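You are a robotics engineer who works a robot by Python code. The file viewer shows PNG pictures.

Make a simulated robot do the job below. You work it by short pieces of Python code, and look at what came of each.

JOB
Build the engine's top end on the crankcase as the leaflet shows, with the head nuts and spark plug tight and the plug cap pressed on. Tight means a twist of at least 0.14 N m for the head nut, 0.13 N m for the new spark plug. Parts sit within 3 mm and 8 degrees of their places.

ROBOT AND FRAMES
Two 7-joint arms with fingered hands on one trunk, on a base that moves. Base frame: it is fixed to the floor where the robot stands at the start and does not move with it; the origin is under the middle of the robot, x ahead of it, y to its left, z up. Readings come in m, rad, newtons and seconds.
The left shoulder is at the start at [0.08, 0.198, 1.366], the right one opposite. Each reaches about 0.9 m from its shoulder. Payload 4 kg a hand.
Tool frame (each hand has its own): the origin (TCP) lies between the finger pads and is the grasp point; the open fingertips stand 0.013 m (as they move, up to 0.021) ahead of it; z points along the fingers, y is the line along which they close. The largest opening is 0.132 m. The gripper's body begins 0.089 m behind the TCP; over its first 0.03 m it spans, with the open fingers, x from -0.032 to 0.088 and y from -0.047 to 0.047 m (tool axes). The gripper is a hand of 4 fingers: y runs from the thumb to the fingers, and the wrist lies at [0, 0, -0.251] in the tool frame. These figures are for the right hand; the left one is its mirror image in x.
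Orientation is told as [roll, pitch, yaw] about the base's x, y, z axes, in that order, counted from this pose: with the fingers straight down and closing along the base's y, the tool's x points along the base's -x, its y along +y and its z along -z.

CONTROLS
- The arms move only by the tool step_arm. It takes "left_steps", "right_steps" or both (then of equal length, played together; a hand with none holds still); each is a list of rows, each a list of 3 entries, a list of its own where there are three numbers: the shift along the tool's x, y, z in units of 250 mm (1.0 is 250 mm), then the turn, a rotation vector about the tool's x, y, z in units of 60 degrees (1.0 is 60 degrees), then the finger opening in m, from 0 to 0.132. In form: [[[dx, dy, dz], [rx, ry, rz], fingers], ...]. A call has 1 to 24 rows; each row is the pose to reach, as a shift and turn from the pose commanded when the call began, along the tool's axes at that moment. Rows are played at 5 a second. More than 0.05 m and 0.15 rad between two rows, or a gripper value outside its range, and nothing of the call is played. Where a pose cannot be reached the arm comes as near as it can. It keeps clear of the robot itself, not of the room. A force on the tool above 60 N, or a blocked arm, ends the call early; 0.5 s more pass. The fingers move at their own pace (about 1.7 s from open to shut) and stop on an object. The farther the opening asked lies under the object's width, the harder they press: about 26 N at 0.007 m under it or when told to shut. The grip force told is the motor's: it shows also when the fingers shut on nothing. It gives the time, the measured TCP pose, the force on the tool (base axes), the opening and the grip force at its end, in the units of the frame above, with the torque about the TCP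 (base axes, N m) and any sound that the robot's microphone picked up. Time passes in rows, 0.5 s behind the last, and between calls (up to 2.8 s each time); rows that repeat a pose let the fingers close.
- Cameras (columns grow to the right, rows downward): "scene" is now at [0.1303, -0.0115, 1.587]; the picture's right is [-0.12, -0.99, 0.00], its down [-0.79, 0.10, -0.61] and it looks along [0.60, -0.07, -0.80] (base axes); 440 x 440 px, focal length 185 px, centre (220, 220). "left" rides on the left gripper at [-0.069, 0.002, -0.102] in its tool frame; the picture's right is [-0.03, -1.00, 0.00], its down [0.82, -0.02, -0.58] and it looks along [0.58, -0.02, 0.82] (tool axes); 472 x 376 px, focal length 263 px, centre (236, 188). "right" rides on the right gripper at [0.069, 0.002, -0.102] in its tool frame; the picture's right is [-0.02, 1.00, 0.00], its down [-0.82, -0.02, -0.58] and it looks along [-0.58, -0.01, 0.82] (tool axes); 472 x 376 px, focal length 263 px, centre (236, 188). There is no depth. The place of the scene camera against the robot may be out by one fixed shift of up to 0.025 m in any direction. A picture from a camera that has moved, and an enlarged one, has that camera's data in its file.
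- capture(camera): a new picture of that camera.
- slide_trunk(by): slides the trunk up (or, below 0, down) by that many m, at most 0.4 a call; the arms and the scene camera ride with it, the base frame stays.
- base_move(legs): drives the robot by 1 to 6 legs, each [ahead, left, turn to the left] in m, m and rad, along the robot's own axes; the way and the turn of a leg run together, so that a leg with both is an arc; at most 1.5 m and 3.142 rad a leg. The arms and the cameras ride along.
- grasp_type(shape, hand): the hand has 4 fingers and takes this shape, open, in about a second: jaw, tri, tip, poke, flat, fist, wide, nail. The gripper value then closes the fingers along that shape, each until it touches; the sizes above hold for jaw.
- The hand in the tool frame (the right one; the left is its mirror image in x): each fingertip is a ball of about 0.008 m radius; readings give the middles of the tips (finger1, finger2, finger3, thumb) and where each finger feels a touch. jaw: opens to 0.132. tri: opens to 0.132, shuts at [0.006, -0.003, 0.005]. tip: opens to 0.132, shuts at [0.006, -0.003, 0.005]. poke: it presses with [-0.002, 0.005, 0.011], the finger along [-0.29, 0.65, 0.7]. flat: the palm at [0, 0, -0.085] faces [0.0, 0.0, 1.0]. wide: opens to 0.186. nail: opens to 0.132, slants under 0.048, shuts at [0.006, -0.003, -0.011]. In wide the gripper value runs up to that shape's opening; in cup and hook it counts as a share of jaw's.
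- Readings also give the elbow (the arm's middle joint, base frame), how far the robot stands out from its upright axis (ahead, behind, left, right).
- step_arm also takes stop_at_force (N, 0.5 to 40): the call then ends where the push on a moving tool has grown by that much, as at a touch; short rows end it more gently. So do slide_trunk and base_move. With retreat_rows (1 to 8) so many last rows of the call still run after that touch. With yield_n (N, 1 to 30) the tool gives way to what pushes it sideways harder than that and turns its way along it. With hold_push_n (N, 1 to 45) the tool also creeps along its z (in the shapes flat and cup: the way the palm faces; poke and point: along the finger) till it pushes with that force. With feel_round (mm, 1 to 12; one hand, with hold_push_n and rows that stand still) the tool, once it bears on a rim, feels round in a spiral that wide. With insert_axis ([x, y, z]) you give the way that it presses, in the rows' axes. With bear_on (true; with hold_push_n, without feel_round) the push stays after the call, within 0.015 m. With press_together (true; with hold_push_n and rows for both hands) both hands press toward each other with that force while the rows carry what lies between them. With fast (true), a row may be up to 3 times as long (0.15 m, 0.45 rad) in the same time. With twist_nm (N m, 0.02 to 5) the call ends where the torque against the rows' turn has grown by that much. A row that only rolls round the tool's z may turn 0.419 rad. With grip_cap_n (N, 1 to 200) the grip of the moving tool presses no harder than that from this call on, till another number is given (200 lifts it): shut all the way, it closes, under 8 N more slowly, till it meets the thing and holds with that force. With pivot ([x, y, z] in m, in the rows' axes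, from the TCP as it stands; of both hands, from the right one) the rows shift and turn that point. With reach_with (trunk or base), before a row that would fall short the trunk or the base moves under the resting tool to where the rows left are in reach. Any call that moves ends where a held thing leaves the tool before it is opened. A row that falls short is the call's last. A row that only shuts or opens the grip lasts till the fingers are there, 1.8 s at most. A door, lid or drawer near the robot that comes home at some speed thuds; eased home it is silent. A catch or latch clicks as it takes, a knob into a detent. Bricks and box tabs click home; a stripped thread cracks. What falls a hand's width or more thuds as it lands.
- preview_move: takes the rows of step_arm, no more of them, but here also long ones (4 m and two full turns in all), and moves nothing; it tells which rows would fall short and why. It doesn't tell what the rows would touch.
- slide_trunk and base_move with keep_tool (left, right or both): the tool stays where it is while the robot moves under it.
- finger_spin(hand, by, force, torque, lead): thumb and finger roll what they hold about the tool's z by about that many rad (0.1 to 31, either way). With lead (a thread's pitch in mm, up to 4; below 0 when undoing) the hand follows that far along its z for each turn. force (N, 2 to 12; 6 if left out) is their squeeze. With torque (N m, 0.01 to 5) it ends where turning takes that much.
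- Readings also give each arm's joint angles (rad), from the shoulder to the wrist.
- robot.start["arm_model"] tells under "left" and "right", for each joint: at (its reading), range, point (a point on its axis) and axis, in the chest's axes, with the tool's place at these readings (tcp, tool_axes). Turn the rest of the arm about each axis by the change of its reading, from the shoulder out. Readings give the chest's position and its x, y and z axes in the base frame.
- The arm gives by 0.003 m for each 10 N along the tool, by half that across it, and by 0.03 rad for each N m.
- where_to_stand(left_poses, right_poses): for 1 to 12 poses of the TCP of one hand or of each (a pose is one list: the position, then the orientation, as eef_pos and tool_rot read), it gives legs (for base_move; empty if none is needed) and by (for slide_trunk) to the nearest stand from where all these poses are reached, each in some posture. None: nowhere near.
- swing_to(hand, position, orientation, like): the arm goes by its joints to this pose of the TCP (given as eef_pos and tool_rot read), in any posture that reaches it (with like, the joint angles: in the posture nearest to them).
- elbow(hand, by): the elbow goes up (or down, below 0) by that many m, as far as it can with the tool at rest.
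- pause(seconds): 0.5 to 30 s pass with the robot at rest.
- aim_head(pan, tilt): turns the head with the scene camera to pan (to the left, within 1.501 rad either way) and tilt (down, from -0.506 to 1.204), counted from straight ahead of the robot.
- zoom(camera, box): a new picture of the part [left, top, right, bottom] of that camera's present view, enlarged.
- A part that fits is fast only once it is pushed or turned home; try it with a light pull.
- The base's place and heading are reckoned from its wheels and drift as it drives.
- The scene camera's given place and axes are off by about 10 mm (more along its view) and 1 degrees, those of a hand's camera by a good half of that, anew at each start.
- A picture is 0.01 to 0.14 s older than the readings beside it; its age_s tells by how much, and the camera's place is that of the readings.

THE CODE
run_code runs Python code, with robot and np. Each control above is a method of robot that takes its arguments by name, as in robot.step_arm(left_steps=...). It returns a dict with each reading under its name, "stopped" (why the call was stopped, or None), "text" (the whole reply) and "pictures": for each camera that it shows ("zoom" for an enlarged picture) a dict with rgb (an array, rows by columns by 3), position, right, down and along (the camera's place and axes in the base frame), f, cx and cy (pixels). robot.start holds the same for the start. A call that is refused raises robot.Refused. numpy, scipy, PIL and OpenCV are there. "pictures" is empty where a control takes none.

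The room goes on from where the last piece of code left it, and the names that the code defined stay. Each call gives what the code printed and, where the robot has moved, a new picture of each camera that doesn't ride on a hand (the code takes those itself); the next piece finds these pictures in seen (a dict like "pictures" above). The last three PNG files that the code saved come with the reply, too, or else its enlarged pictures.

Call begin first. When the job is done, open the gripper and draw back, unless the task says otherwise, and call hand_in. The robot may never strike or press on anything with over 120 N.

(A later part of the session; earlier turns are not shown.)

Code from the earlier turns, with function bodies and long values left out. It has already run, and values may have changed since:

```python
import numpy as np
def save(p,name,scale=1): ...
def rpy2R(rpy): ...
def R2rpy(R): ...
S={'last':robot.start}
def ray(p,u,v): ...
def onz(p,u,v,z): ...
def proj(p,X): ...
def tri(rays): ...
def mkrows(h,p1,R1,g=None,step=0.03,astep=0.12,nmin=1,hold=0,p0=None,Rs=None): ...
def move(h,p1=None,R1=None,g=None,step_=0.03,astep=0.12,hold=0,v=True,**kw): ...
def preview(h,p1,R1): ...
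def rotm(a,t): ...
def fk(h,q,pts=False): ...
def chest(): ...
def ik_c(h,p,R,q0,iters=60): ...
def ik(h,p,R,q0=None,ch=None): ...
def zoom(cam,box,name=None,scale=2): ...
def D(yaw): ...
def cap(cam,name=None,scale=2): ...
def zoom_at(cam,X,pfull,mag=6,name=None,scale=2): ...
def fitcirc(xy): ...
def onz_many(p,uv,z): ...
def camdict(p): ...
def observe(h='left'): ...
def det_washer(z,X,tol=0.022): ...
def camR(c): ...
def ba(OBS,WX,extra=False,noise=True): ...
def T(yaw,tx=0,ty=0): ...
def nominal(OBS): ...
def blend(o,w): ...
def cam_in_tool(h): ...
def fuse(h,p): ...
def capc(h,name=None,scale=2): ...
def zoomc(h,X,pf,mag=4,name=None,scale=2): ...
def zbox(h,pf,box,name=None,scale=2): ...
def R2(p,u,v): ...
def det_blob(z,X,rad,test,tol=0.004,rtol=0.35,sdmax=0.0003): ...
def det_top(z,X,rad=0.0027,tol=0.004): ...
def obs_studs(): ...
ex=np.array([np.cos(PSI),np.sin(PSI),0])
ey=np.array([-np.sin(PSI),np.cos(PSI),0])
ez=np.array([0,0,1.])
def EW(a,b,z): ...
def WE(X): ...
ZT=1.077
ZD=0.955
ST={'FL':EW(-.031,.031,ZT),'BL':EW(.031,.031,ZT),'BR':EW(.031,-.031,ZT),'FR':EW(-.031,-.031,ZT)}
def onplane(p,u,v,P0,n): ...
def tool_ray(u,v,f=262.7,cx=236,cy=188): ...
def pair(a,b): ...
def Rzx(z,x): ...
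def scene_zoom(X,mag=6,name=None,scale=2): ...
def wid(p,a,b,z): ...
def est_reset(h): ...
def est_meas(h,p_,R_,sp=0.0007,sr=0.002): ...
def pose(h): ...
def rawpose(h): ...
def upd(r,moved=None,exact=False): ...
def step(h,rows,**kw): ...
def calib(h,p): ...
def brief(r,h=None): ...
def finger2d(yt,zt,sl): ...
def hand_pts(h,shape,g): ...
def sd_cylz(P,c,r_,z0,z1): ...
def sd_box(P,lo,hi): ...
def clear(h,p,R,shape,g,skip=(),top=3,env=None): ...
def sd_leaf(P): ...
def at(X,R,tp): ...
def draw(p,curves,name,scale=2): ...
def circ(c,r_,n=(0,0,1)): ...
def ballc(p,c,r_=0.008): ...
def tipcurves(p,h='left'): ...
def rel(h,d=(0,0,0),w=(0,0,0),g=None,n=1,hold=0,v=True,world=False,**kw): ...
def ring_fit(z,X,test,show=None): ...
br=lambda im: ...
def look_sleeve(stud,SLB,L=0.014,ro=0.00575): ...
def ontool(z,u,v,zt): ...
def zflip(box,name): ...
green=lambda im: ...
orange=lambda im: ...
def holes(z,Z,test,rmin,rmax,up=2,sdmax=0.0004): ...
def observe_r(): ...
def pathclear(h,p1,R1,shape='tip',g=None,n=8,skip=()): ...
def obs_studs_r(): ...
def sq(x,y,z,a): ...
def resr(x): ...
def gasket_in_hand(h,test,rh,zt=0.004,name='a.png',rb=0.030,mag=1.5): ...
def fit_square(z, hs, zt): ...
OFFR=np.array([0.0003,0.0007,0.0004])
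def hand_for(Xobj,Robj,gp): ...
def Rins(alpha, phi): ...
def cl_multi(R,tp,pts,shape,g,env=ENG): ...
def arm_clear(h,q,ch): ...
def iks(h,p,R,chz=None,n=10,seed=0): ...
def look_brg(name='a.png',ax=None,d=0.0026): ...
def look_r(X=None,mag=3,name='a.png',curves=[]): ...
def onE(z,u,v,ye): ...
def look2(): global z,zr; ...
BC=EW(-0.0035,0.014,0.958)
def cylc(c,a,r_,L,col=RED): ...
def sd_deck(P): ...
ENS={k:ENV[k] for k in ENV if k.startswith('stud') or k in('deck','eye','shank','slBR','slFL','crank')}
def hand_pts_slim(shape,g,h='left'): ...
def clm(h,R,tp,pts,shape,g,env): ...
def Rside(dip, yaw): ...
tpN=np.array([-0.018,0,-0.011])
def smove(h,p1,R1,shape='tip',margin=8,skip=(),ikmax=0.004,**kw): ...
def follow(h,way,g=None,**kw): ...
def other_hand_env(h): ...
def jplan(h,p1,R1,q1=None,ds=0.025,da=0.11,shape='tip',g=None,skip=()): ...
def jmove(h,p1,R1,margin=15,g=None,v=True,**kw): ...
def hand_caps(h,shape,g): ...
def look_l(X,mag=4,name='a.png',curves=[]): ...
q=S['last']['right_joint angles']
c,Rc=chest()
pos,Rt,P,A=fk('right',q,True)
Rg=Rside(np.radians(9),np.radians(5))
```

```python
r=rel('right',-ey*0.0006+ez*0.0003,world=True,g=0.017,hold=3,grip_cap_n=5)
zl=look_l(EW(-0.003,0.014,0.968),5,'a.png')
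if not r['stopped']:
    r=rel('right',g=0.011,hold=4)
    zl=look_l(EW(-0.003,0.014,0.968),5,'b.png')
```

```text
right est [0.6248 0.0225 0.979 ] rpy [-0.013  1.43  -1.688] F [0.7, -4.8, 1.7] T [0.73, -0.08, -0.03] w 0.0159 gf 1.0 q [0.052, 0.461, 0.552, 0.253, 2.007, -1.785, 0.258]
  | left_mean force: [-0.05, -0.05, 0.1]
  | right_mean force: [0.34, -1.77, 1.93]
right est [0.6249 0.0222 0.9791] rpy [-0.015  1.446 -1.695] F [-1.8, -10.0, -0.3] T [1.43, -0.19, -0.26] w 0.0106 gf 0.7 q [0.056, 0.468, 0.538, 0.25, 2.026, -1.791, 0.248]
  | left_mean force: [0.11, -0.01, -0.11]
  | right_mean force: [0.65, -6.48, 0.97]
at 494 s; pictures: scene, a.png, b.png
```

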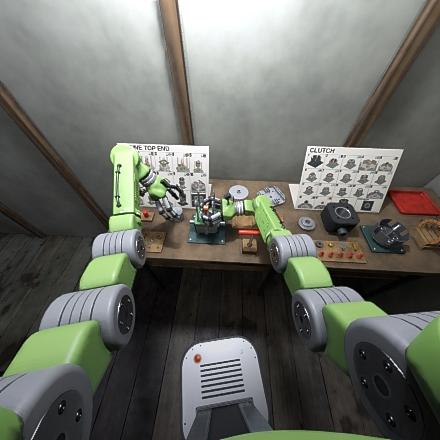

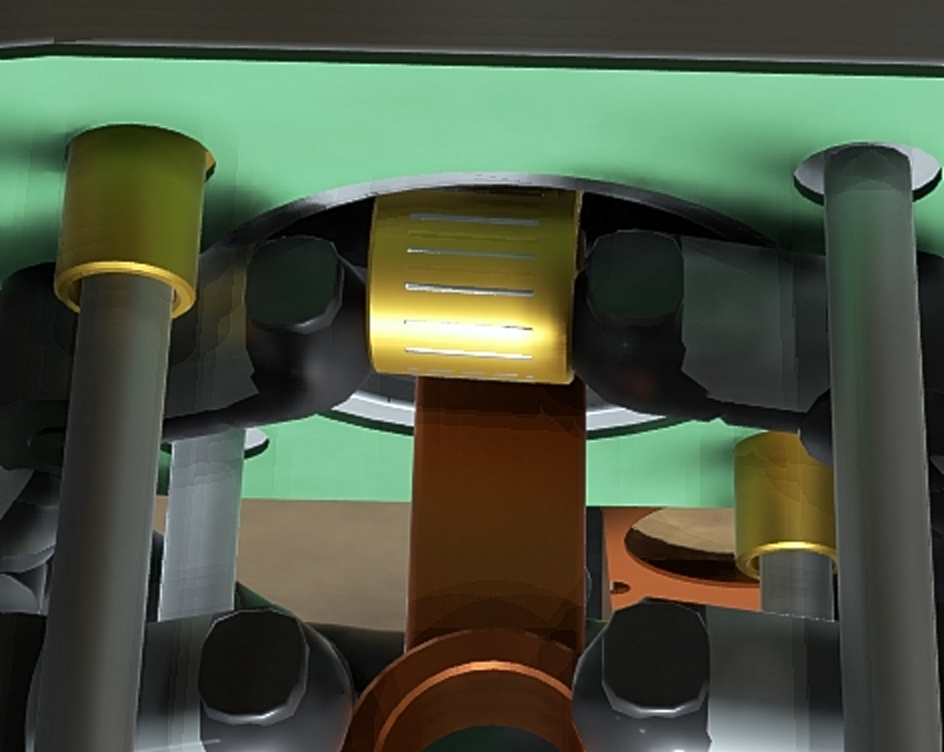

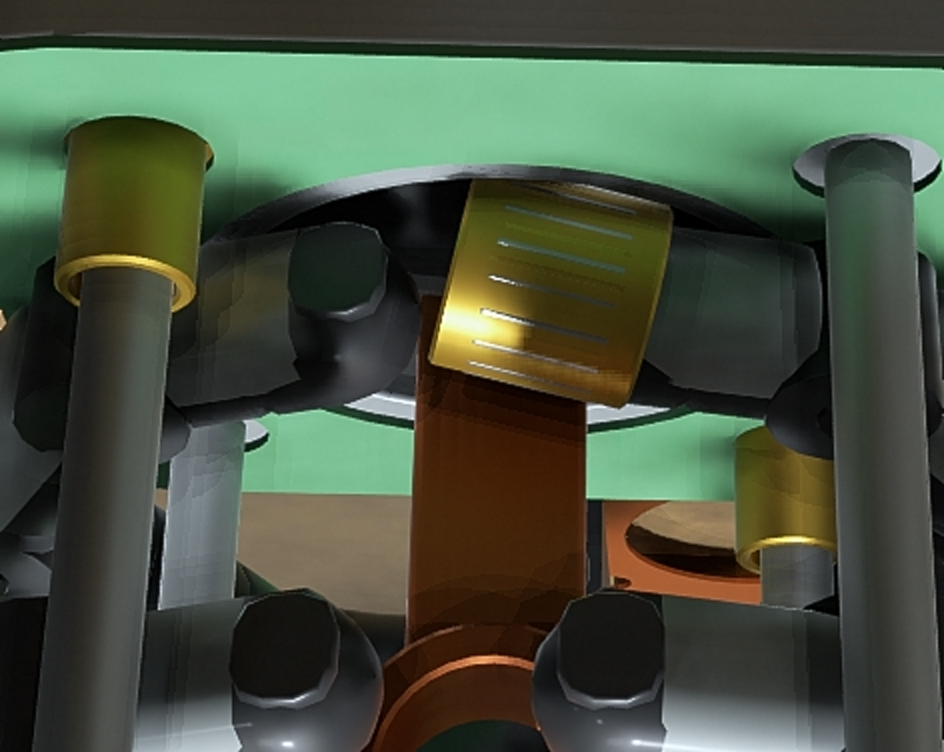

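```python
print(r['text'])
capc('left','a.png');capc('right','b.png');scene_zoom(EW(-0.05,-0.12,1.03),2.5,'c.png');
```

```text
time: 492.5
left_eef_pos: [0.6471, 0.1121, 1.0033]
left_tool_rot: [0.002, 0.498, 1.387]
left_force: [0.2, 0.0, -0.7]
left_mean force: [0.11, -0.01, -0.11]
left_wrist_torque: [-0.04, 0.01, 0.01]
left_gripper_width: 0.0974
left_grip_force: 0.1
left_shape: tip
left_fingertips: [[-0.0186, 0.0573, 0.0042], [0.0181, 0.0575, 0.0049], [0.0181, -0.057, 0.005], [-0.0182, -0.0573, 0.0051]]
left_joint angles: [0.058, 0.806, 0.202, 0.846, 1.51, -2.51, -2.224]
left_elbow: [0.3616, 0.2156, 1.1805]
right_eef_pos: [0.6251, 0.0211, 0.9791]
right_tool_rot: [-0.015, 1.446, -1.695]
right_force: [-1.8, -10.0, -0.3]
right_mean force: [0.65, -6.48, 0.97]
right_wrist_torque: [1.43, -0.19, -0.26]
right_gripper_width: 0.0106
right_grip_force: 0.7
right_shape: nail
right_fingertips: [[0.0179, 0.0139, -0.0121], [-0.0187, 0.0115, -0.0111], [-0.0176, -0.0117, -0.0106], [0.0183, -0.0139, -0.0109]]
right_joint angles: [0.056, 0.468, 0.538, 0.25, 2.026, -1.791, 0.248]
right_elbow: [0.3137, -0.2131, 1.1416]
right joints allow a turn about the tool's z of: [2.793, -3.316]
trunk travel left (down, up): [-0.765, 0.075]
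robot x, y, heading: [-0.0006, -0.0009, -0.004]
stands out: [0.73, 0.275, 0.288, 0.278]
chest position: [0.0053, -0.0007, 1.3519]
chest axes: [[1.0, 0.0002, -0.0038], [-0.0002, 1.0, 0.0007], [0.0038, -0.0007, 1.0]]
head pan, tilt: [-0.124, 0.92]
at 499 s; pictures: a.png, b.png, c.png
```

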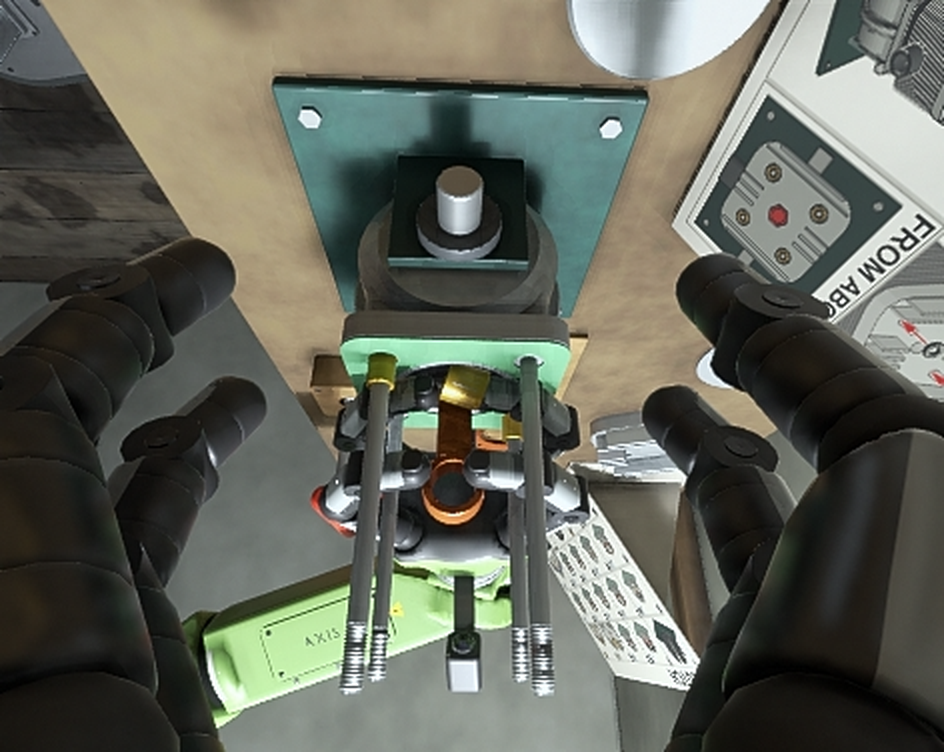

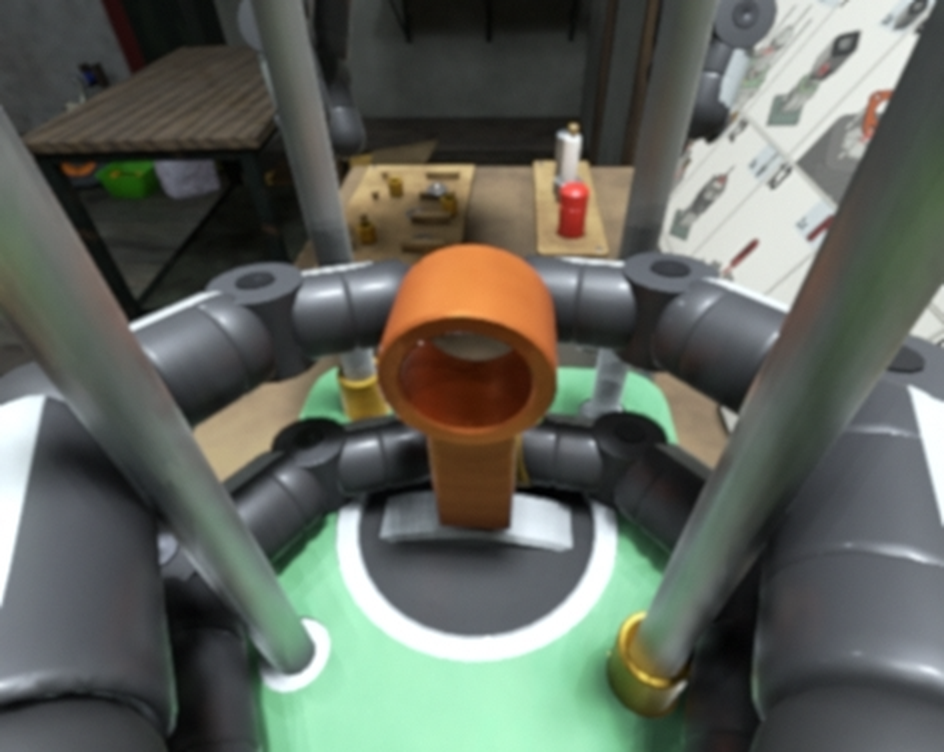

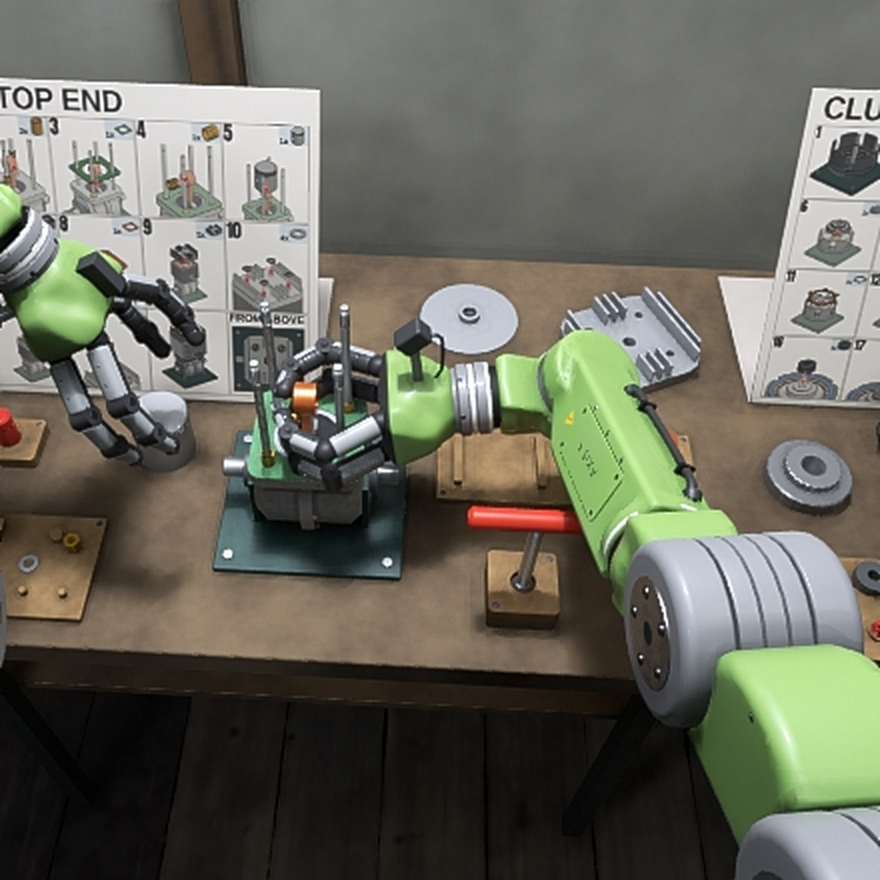

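```python
r=rel('right',g=0.019,hold=4);print(r['right_fingertips'])
zl=look_l(EW(-0.003,0.014,0.968),5,'a.png')
```

```text
right est [0.625  0.0219 0.9792] rpy [-0.01   1.43  -1.687] F [-0.3, -6.3, 1.8] T [0.71, -0.07, -0.05] w 0.018 gf 0.1 q [0.052, 0.464, 0.548, 0.251, 2.009, -1.785, 0.255]
  | left_mean force: [0.04, 0.05, -0.13]
  | right_mean force: [-0.1, -4.98, 0.82]
[[0.018, 0.0191, -0.0097], [-0.0188, 0.0178, -0.0106], [-0.0181, -0.0182, -0.0106], [0.0183, -0.018, -0.0108]]
at 506 s; pictures: scene, a.png
```

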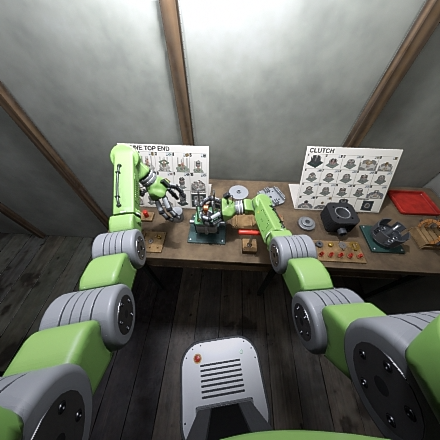

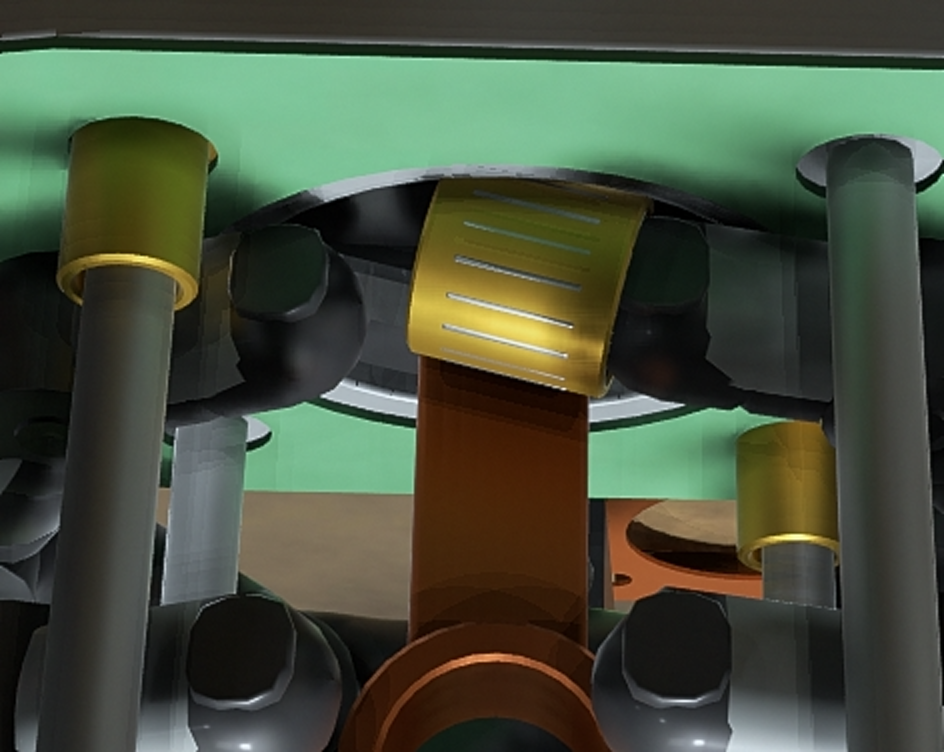

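```python
import inspect,time
pl=capc('left','a.png')
look_l(EW(0,0.014,0.962),4,'b.png')
pr=capc('right','c.png')
```

```text
at 506 s; pictures: a.png, b.png, c.png
```

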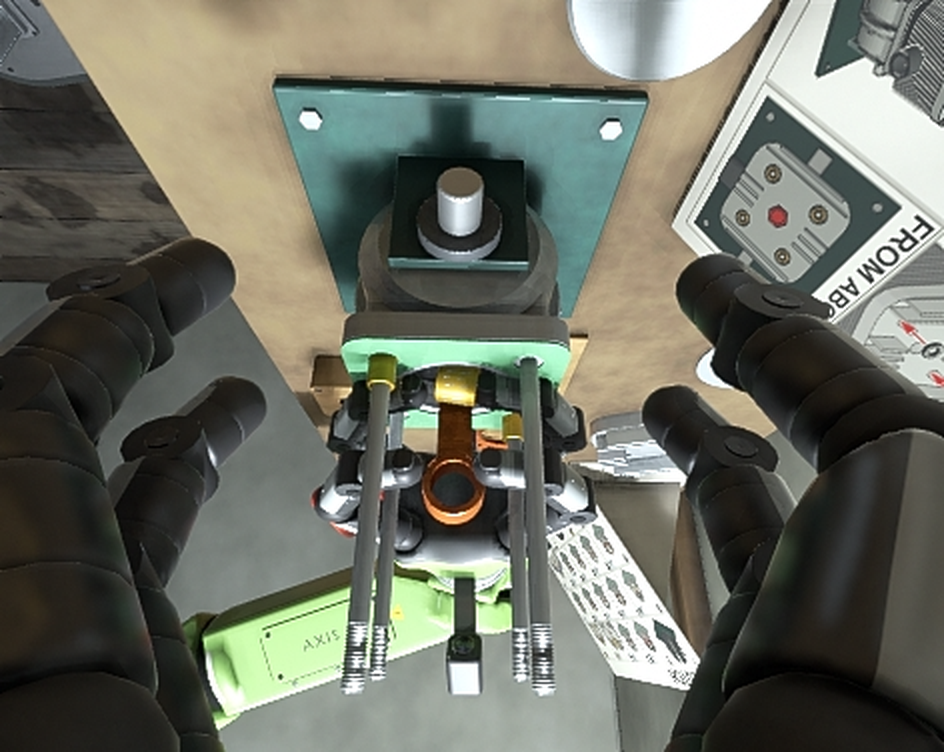

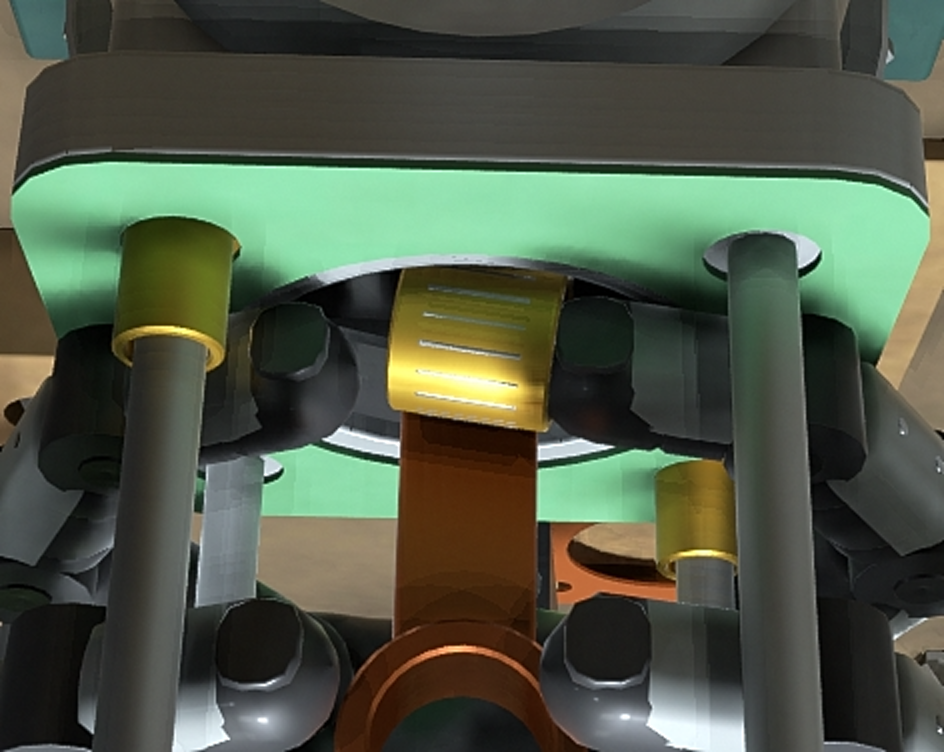

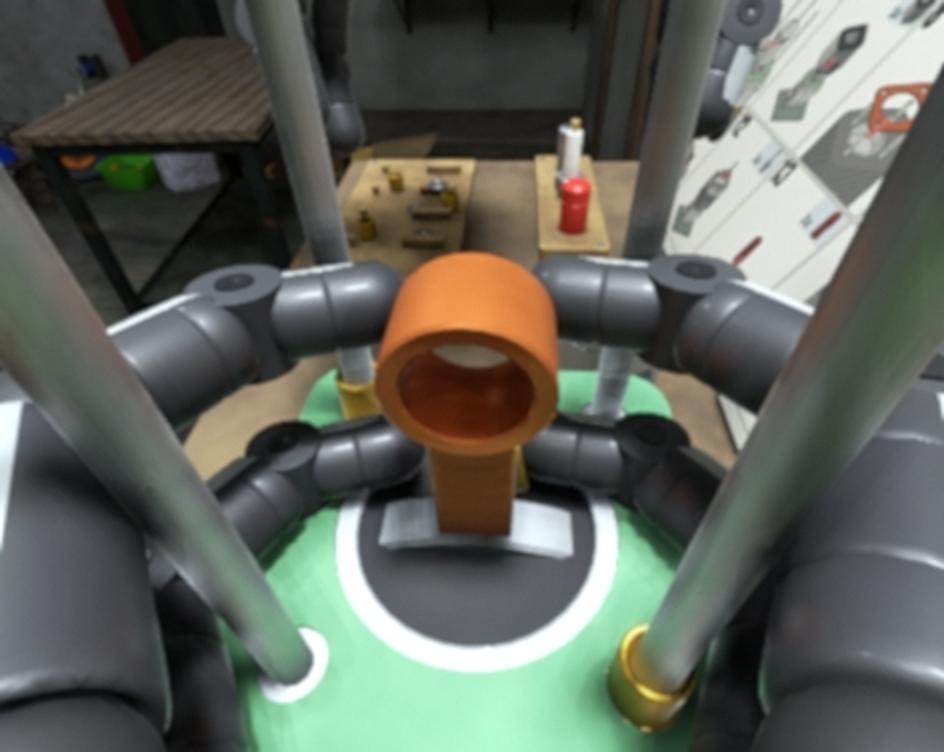

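```python
p,R=pose('right')
print(WE(p), R.round(3))
tpN=np.array([-0.018,0,-0.011])
print('lower pair',WE(p+R@tpN),'upper',WE(p+R@np.array([0.018,0,-0.011])))
for g in [0.024,0.019,0.016,0.013]:
    print(g,clear('right',p,R,'nail',g,top=8,env=ENS))
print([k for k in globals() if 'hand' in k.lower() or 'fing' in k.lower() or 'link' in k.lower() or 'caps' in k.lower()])
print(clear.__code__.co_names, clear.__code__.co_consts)
```

```text
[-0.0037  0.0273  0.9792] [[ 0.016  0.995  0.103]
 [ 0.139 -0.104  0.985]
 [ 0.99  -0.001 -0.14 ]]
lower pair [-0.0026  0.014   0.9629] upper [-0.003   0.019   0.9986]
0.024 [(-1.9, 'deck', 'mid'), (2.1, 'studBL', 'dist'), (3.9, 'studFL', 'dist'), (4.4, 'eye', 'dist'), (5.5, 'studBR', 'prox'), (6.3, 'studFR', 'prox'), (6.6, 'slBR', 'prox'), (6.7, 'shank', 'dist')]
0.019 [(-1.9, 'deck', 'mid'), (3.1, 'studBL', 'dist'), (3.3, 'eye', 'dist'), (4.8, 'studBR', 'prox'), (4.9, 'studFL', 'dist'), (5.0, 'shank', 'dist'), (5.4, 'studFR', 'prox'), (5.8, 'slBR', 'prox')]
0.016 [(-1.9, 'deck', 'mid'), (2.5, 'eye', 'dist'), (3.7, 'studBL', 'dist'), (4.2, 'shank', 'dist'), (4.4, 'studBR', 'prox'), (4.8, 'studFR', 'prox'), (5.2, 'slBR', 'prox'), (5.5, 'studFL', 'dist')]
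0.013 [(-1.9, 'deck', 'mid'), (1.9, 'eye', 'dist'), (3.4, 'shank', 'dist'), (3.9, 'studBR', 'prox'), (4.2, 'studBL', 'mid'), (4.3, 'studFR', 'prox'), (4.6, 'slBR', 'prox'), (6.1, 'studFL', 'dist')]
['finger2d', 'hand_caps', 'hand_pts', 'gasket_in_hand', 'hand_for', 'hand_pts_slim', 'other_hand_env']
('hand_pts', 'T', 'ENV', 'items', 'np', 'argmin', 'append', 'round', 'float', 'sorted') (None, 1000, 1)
at 506 s; pictures: none, as the robot has not moved
```

```python
scene_zoom(EW(0,-0.02,1.0),6,'a.png')
scene_zoom(EW(-0.05,-0.15,1.0),2.5,'b.png')
look_l(EW(0,-0.0,1.0),2.5,'c.png')
```

```text
at 506 s; pictures: a.png, b.png, c.png
```

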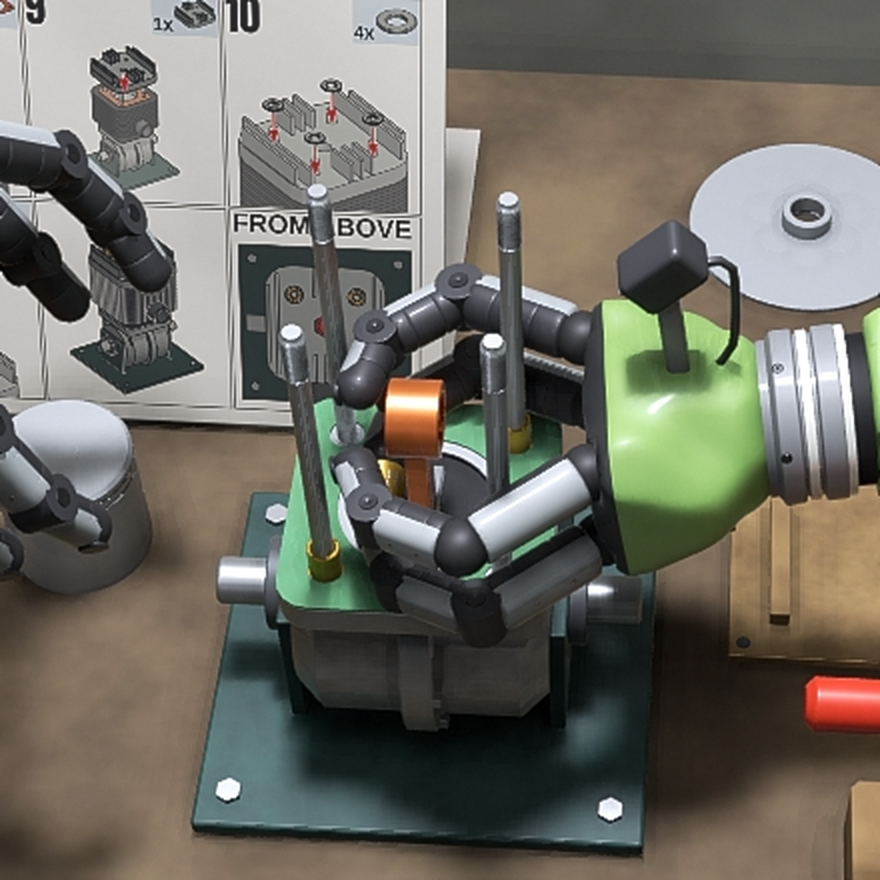

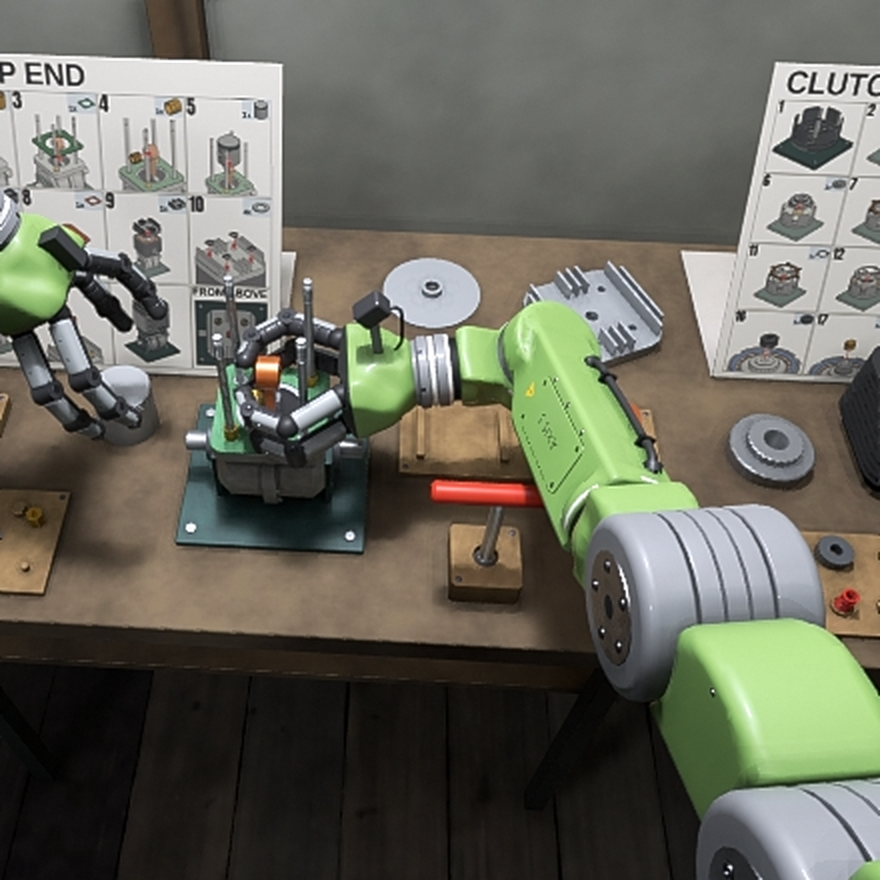

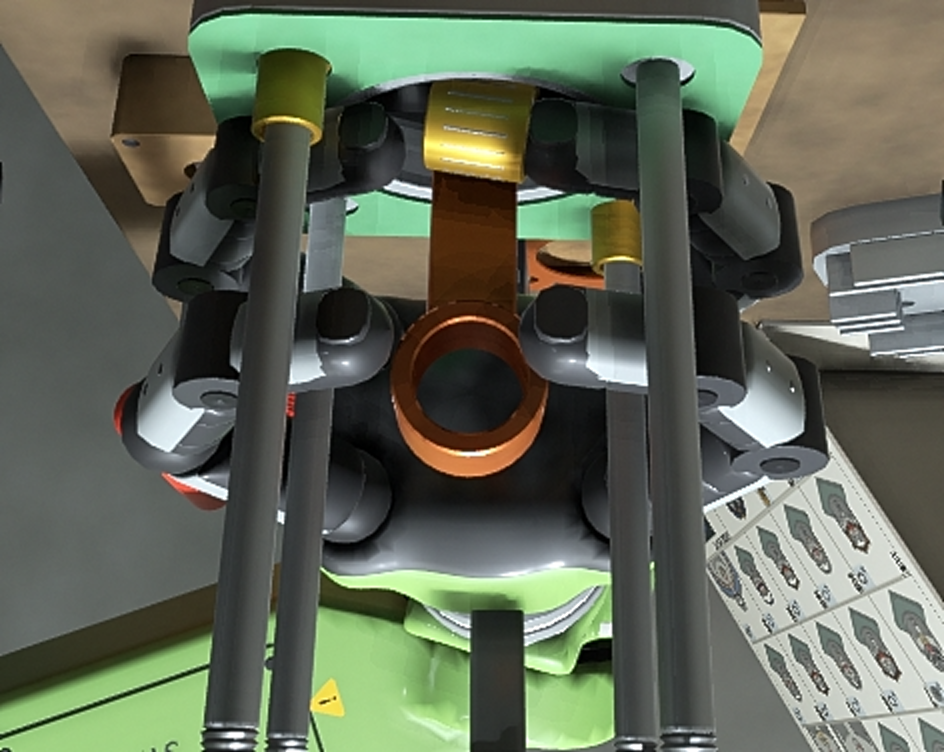

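```python
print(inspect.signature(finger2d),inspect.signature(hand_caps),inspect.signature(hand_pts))
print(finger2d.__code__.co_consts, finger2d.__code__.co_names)
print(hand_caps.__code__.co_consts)
for sh in ['nail','tip']:
    for g in [0.024,0.016,0.008]:
        print(sh,g,np.round(np.array(finger2d(sh,g))*1000,1).tolist())
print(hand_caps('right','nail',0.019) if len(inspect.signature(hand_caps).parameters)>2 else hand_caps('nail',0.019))
```

```text
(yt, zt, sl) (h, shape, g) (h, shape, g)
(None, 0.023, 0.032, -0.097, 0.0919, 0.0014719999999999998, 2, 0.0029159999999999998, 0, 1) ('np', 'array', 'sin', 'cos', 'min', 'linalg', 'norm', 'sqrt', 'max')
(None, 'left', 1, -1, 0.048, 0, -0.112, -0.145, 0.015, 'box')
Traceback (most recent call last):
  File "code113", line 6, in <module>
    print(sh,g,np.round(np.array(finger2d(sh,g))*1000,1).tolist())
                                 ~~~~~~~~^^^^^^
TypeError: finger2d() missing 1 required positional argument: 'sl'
at 506 s; pictures: none, as the robot has not moved
```

```python
import dis
hc=hand_caps('right','nail',0.019)
for c in hc: print([np.round(np.array(x)*1000,1).tolist() if not isinstance(x,str) else x for x in c])
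hc=hand_caps('right','tip',0.016)
for c in hc: print([np.round(np.array(x)*1000,1).tolist() if not isinstance(x,str) else x for x in c])
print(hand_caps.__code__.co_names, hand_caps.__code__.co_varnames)
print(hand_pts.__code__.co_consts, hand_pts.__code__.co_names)
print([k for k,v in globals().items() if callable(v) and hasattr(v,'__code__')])
```

```text
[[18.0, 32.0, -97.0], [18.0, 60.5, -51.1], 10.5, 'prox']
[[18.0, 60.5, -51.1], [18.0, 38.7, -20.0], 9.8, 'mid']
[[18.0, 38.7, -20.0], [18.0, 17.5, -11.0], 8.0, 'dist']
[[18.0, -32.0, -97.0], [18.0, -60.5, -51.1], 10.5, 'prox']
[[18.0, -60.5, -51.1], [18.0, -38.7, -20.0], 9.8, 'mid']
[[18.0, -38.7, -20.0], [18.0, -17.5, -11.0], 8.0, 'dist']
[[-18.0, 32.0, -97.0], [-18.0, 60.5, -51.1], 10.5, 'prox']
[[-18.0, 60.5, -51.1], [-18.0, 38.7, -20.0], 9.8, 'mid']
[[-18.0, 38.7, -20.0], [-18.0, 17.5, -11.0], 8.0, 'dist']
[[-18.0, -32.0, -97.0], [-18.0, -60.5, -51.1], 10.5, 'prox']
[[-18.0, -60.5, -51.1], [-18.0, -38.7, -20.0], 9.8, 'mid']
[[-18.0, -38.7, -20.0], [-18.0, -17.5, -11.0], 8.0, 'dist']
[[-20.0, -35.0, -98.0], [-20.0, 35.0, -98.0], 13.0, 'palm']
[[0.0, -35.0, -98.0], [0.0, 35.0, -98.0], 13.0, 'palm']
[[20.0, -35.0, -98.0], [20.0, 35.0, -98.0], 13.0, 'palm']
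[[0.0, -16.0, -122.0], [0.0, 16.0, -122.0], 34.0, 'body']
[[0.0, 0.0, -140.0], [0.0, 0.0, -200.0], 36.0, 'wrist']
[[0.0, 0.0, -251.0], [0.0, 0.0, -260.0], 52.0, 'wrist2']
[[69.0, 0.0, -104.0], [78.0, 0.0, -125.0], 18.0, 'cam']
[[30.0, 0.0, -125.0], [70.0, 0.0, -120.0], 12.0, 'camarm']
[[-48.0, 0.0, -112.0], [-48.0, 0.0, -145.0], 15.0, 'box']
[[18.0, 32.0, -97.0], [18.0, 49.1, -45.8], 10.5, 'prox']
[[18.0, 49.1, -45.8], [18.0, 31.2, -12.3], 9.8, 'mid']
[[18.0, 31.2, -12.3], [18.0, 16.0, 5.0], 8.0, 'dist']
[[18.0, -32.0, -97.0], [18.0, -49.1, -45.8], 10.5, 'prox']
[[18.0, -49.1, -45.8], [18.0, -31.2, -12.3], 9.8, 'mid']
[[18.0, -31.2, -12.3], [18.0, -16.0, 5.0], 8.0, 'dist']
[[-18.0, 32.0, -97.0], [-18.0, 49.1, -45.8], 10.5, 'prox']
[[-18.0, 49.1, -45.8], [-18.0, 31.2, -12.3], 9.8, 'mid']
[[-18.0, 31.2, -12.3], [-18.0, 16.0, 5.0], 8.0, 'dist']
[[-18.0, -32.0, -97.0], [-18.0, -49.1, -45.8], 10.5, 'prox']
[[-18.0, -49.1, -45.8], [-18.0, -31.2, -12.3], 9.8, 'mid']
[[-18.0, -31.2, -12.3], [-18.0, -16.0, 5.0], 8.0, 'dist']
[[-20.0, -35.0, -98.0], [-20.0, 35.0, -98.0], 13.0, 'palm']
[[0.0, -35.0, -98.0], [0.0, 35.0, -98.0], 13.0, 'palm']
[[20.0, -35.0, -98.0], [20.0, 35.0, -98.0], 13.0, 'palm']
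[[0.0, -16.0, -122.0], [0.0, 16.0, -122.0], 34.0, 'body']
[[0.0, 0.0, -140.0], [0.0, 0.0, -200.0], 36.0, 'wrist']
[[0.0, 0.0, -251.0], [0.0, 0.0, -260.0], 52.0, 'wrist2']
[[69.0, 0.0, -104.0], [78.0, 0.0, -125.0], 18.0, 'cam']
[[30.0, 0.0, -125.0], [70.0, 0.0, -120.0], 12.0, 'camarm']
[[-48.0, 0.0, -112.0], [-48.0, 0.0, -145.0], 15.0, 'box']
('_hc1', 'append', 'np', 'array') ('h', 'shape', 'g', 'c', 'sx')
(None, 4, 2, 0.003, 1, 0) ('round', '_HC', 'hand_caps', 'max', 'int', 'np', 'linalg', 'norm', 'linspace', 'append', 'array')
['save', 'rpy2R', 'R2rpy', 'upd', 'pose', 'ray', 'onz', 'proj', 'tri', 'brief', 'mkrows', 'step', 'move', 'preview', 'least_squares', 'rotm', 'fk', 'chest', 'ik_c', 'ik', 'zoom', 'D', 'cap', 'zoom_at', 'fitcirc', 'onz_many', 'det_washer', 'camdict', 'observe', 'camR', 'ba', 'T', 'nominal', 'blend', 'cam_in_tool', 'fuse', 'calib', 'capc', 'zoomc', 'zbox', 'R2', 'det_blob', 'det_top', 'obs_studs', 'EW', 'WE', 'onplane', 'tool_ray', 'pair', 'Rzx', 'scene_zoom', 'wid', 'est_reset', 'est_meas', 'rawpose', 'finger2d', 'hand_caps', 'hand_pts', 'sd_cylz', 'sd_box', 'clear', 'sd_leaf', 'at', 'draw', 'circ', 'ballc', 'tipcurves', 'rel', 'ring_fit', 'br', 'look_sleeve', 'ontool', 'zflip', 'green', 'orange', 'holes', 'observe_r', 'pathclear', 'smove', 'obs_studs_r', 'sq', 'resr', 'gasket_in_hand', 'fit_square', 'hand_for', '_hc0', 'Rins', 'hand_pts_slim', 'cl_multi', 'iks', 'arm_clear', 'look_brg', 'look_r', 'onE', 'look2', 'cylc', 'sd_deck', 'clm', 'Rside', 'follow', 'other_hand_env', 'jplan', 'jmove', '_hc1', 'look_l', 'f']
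at 506 s; pictures: none, as the robot has not moved
```

```python
p,R=pose('right')
def modelcurves(h,shape,g,names=('prox','mid','dist')):
    p,R=pose(h); cs=[]
    for a,b,r_,nm in hand_caps(h,shape,g):
        if nm in names:
            A=p+R@np.array(a); B=p+R@np.array(b)
            cs.append((np.linspace(A,B,8),(255,0,0)))
            cs.append((circ(A,r_,R[:,0]),(0,255,255)))
    return cs
print(type(cylc(EW(0,0,1),np.array([1,0,0.]),0.01,0.01)), len(cylc(EW(0,0,1),np.array([1,0,0.]),0.01,0.01)), type(cylc(EW(0,0,1),np.array([1,0,0.]),0.01,0.01)[0]), np.shape(circ(EW(0,0,1),0.01)))
cs=modelcurves('right','nail',0.019)
for k in ST: 
    s=np.array(ST[k])[:2]
    cs.append((np.linspace([s[0],s[1],ZD],[s[0],s[1],ZT],5),(0,255,0)))
look_l(EW(0,-0.0,1.0),2.5,'a.png',cs)
pr=capc('right'); draw(pr,cs,'b.png')
```

```text
<class 'list'> 2 <class 'tuple'> (49, 3)
at 506 s; pictures: a.png, b.png
```

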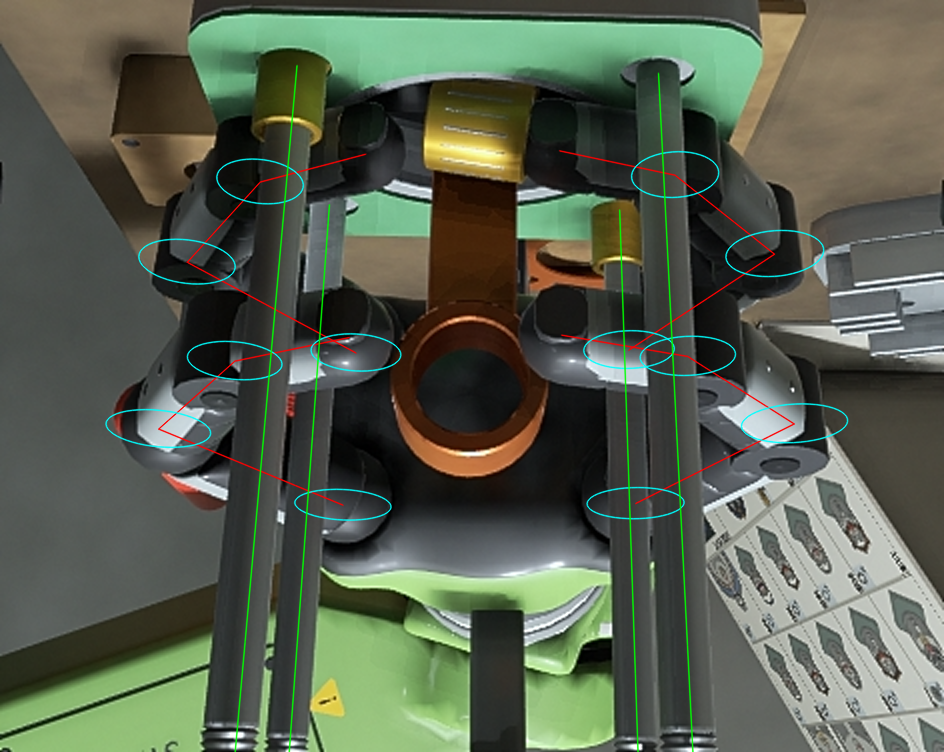

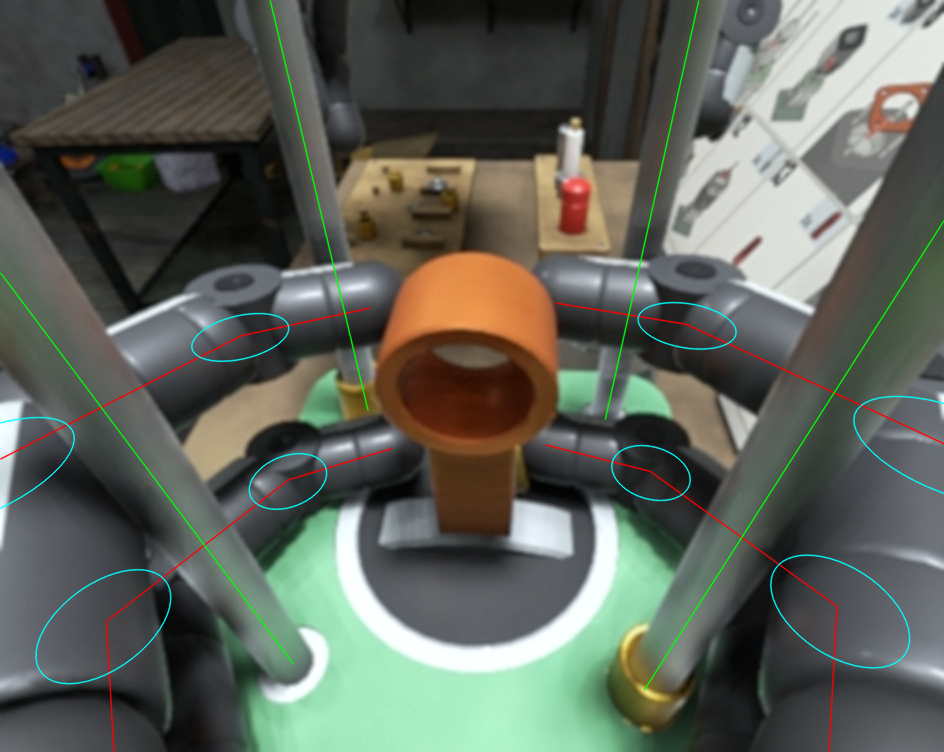

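```python
def ft(h,t=1.0):
    r=robot.pause(seconds=t); upd(r)
    p,R=pose(h)
    print('F',np.round(r[h+'_mean force'],2),'tau',r[h+'_wrist_torque'],'pos',np.round(WE(np.array(r[h+'_eef_pos'])),4),'rot',r[h+'_tool_rot'],'w',r[h+'_gripper_width'],'gf',r[h+'_grip_force'])
    print('  tips',r[h+'_fingertips'], [ (k,r[k]) for k in r if 'touch' in k])
    return r
ft('right')
r=rel('right',d=(0,0,0.0015),world=True,n=1,hold=1)
ft('right')
look_l(EW(0,0.014,0.962),4,'a.png')
```

```text
F [ 0.11 -4.24  1.69] tau [0.2, 0.0, -0.01] pos [-0.004   0.0276  0.98  ] rot [-0.012, 1.428, -1.687] w 0.018 gf 0.1
  tips [[0.018, 0.0191, -0.0097], [-0.0172, 0.0185, -0.0111], [-0.0181, -0.0182, -0.0106], [0.0183, -0.018, -0.0108]] []
right est [0.6251 0.0224 0.9809] rpy [-0.011  1.427 -1.685] F [0.8, 0.3, -0.3] T [0.06, -0.02, 0.0] w 0.0189 gf 0.0 q [0.051, 0.452, 0.565, 0.257, 1.997, -1.78, 0.267]
  | right_touch: [[0.0204, 0.0339, -0.0083], -, -, [0.0184, -0.036, -0.063]]
F [-0.31 -0.75 -0.37] tau [0.04, 0.02, -0.01] pos [-0.004   0.0295  0.9809] rot [-0.007, 1.419, -1.681] w 0.0196 gf 0.0
  tips [[0.0177, 0.0175, -0.0118], [-0.0172, 0.0185, -0.0111], [-0.0181, -0.0182, -0.0106], [0.019, -0.0165, -0.0109]] [('right_touch', [[0.0204, 0.0334, -0.0078], None, None, [0.019, -0.0368, -0.063]])]
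at 509 s; pictures: scene, a.png
```

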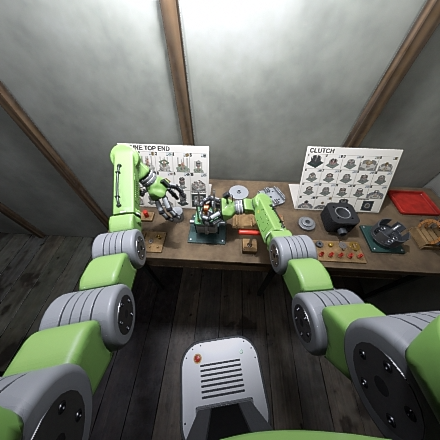

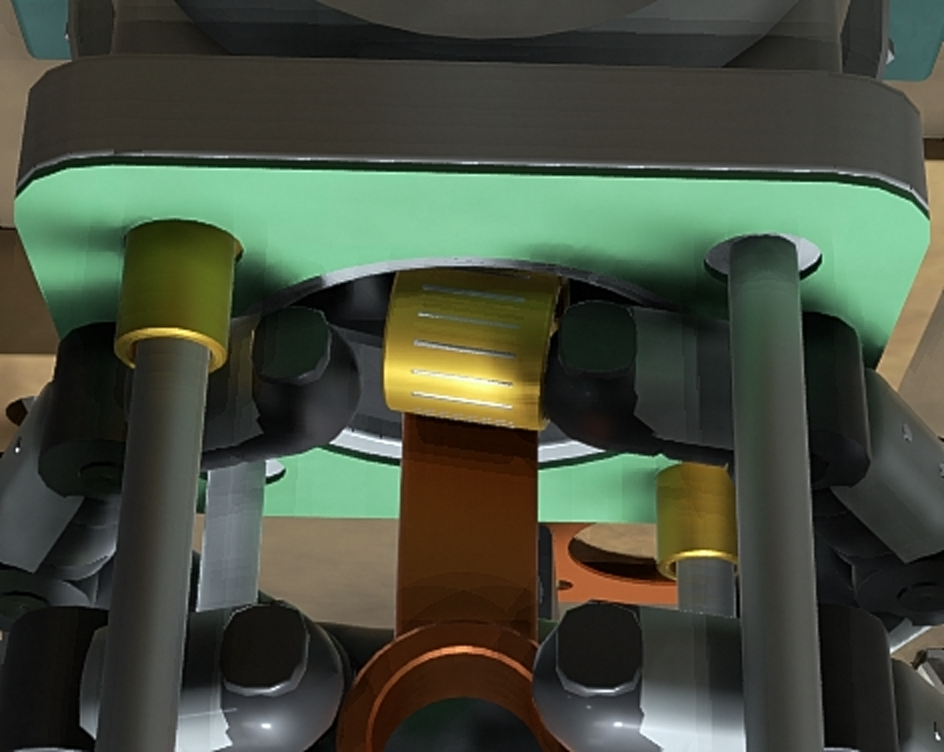

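```python
Rg2=Rside(np.radians(6),np.radians(2.5)) if abs(Rside(9,5)-Rg).max()>1e-6 else Rside(6,2.5)
print(abs(Rside(9,5)-Rg).max(), Rg2.round(3))
pg=at(EW(-0.0015,0.0145,0.9635),Rg2,tpN)
print(clear('right',pg,Rg2,'nail',0.008,top=8,env=ENS))
r=move('right',pg,Rg2,step_=0.002,astep=0.015,hold=1)
ft('right')
look_l(EW(0,0.014,0.962),4,'a.png')
```

```text
1.0977927471392268 [[ 0.015  0.989  0.145]
 [ 0.103 -0.146  0.984]
 [ 0.995  0.    -0.105]]
[(-1.6, 'deck', 'mid'), (0.2, 'eye', 'dist'), (2.9, 'shank', 'dist'), (3.3, 'slBR', 'prox'), (3.3, 'studBR', 'prox'), (3.7, 'studFR', 'prox'), (6.4, 'studBL', 'mid'), (7.4, 'studFL', 'dist')]
right est [0.627  0.0216 0.9803] rpy [ 0.041  1.457 -1.675] F [0.4, 0.7, 1.1] T [-0.01, -0.02, -0.05] w 0.0195 gf 0.0 q [0.054, 0.417, 0.572, 0.276, 2.028, -1.745, 0.234]
F [-0.33  0.16  1.29] tau [-0.01, 0.03, -0.01] pos [-0.0009  0.0275  0.9804] rot [0.039, 1.456, -1.675] w 0.0192 gf 0.1
  tips [[0.0184, 0.0171, -0.0105], [-0.0172, 0.0185, -0.0111], [-0.0179, -0.0175, -0.0113], [0.0177, -0.0182, -0.0104]] [('right_touch', [None, [-0.0253, 0.0391, -0.0167], [-0.0249, -0.0285, -0.0134], None])]
at 511 s; pictures: scene, a.png
```

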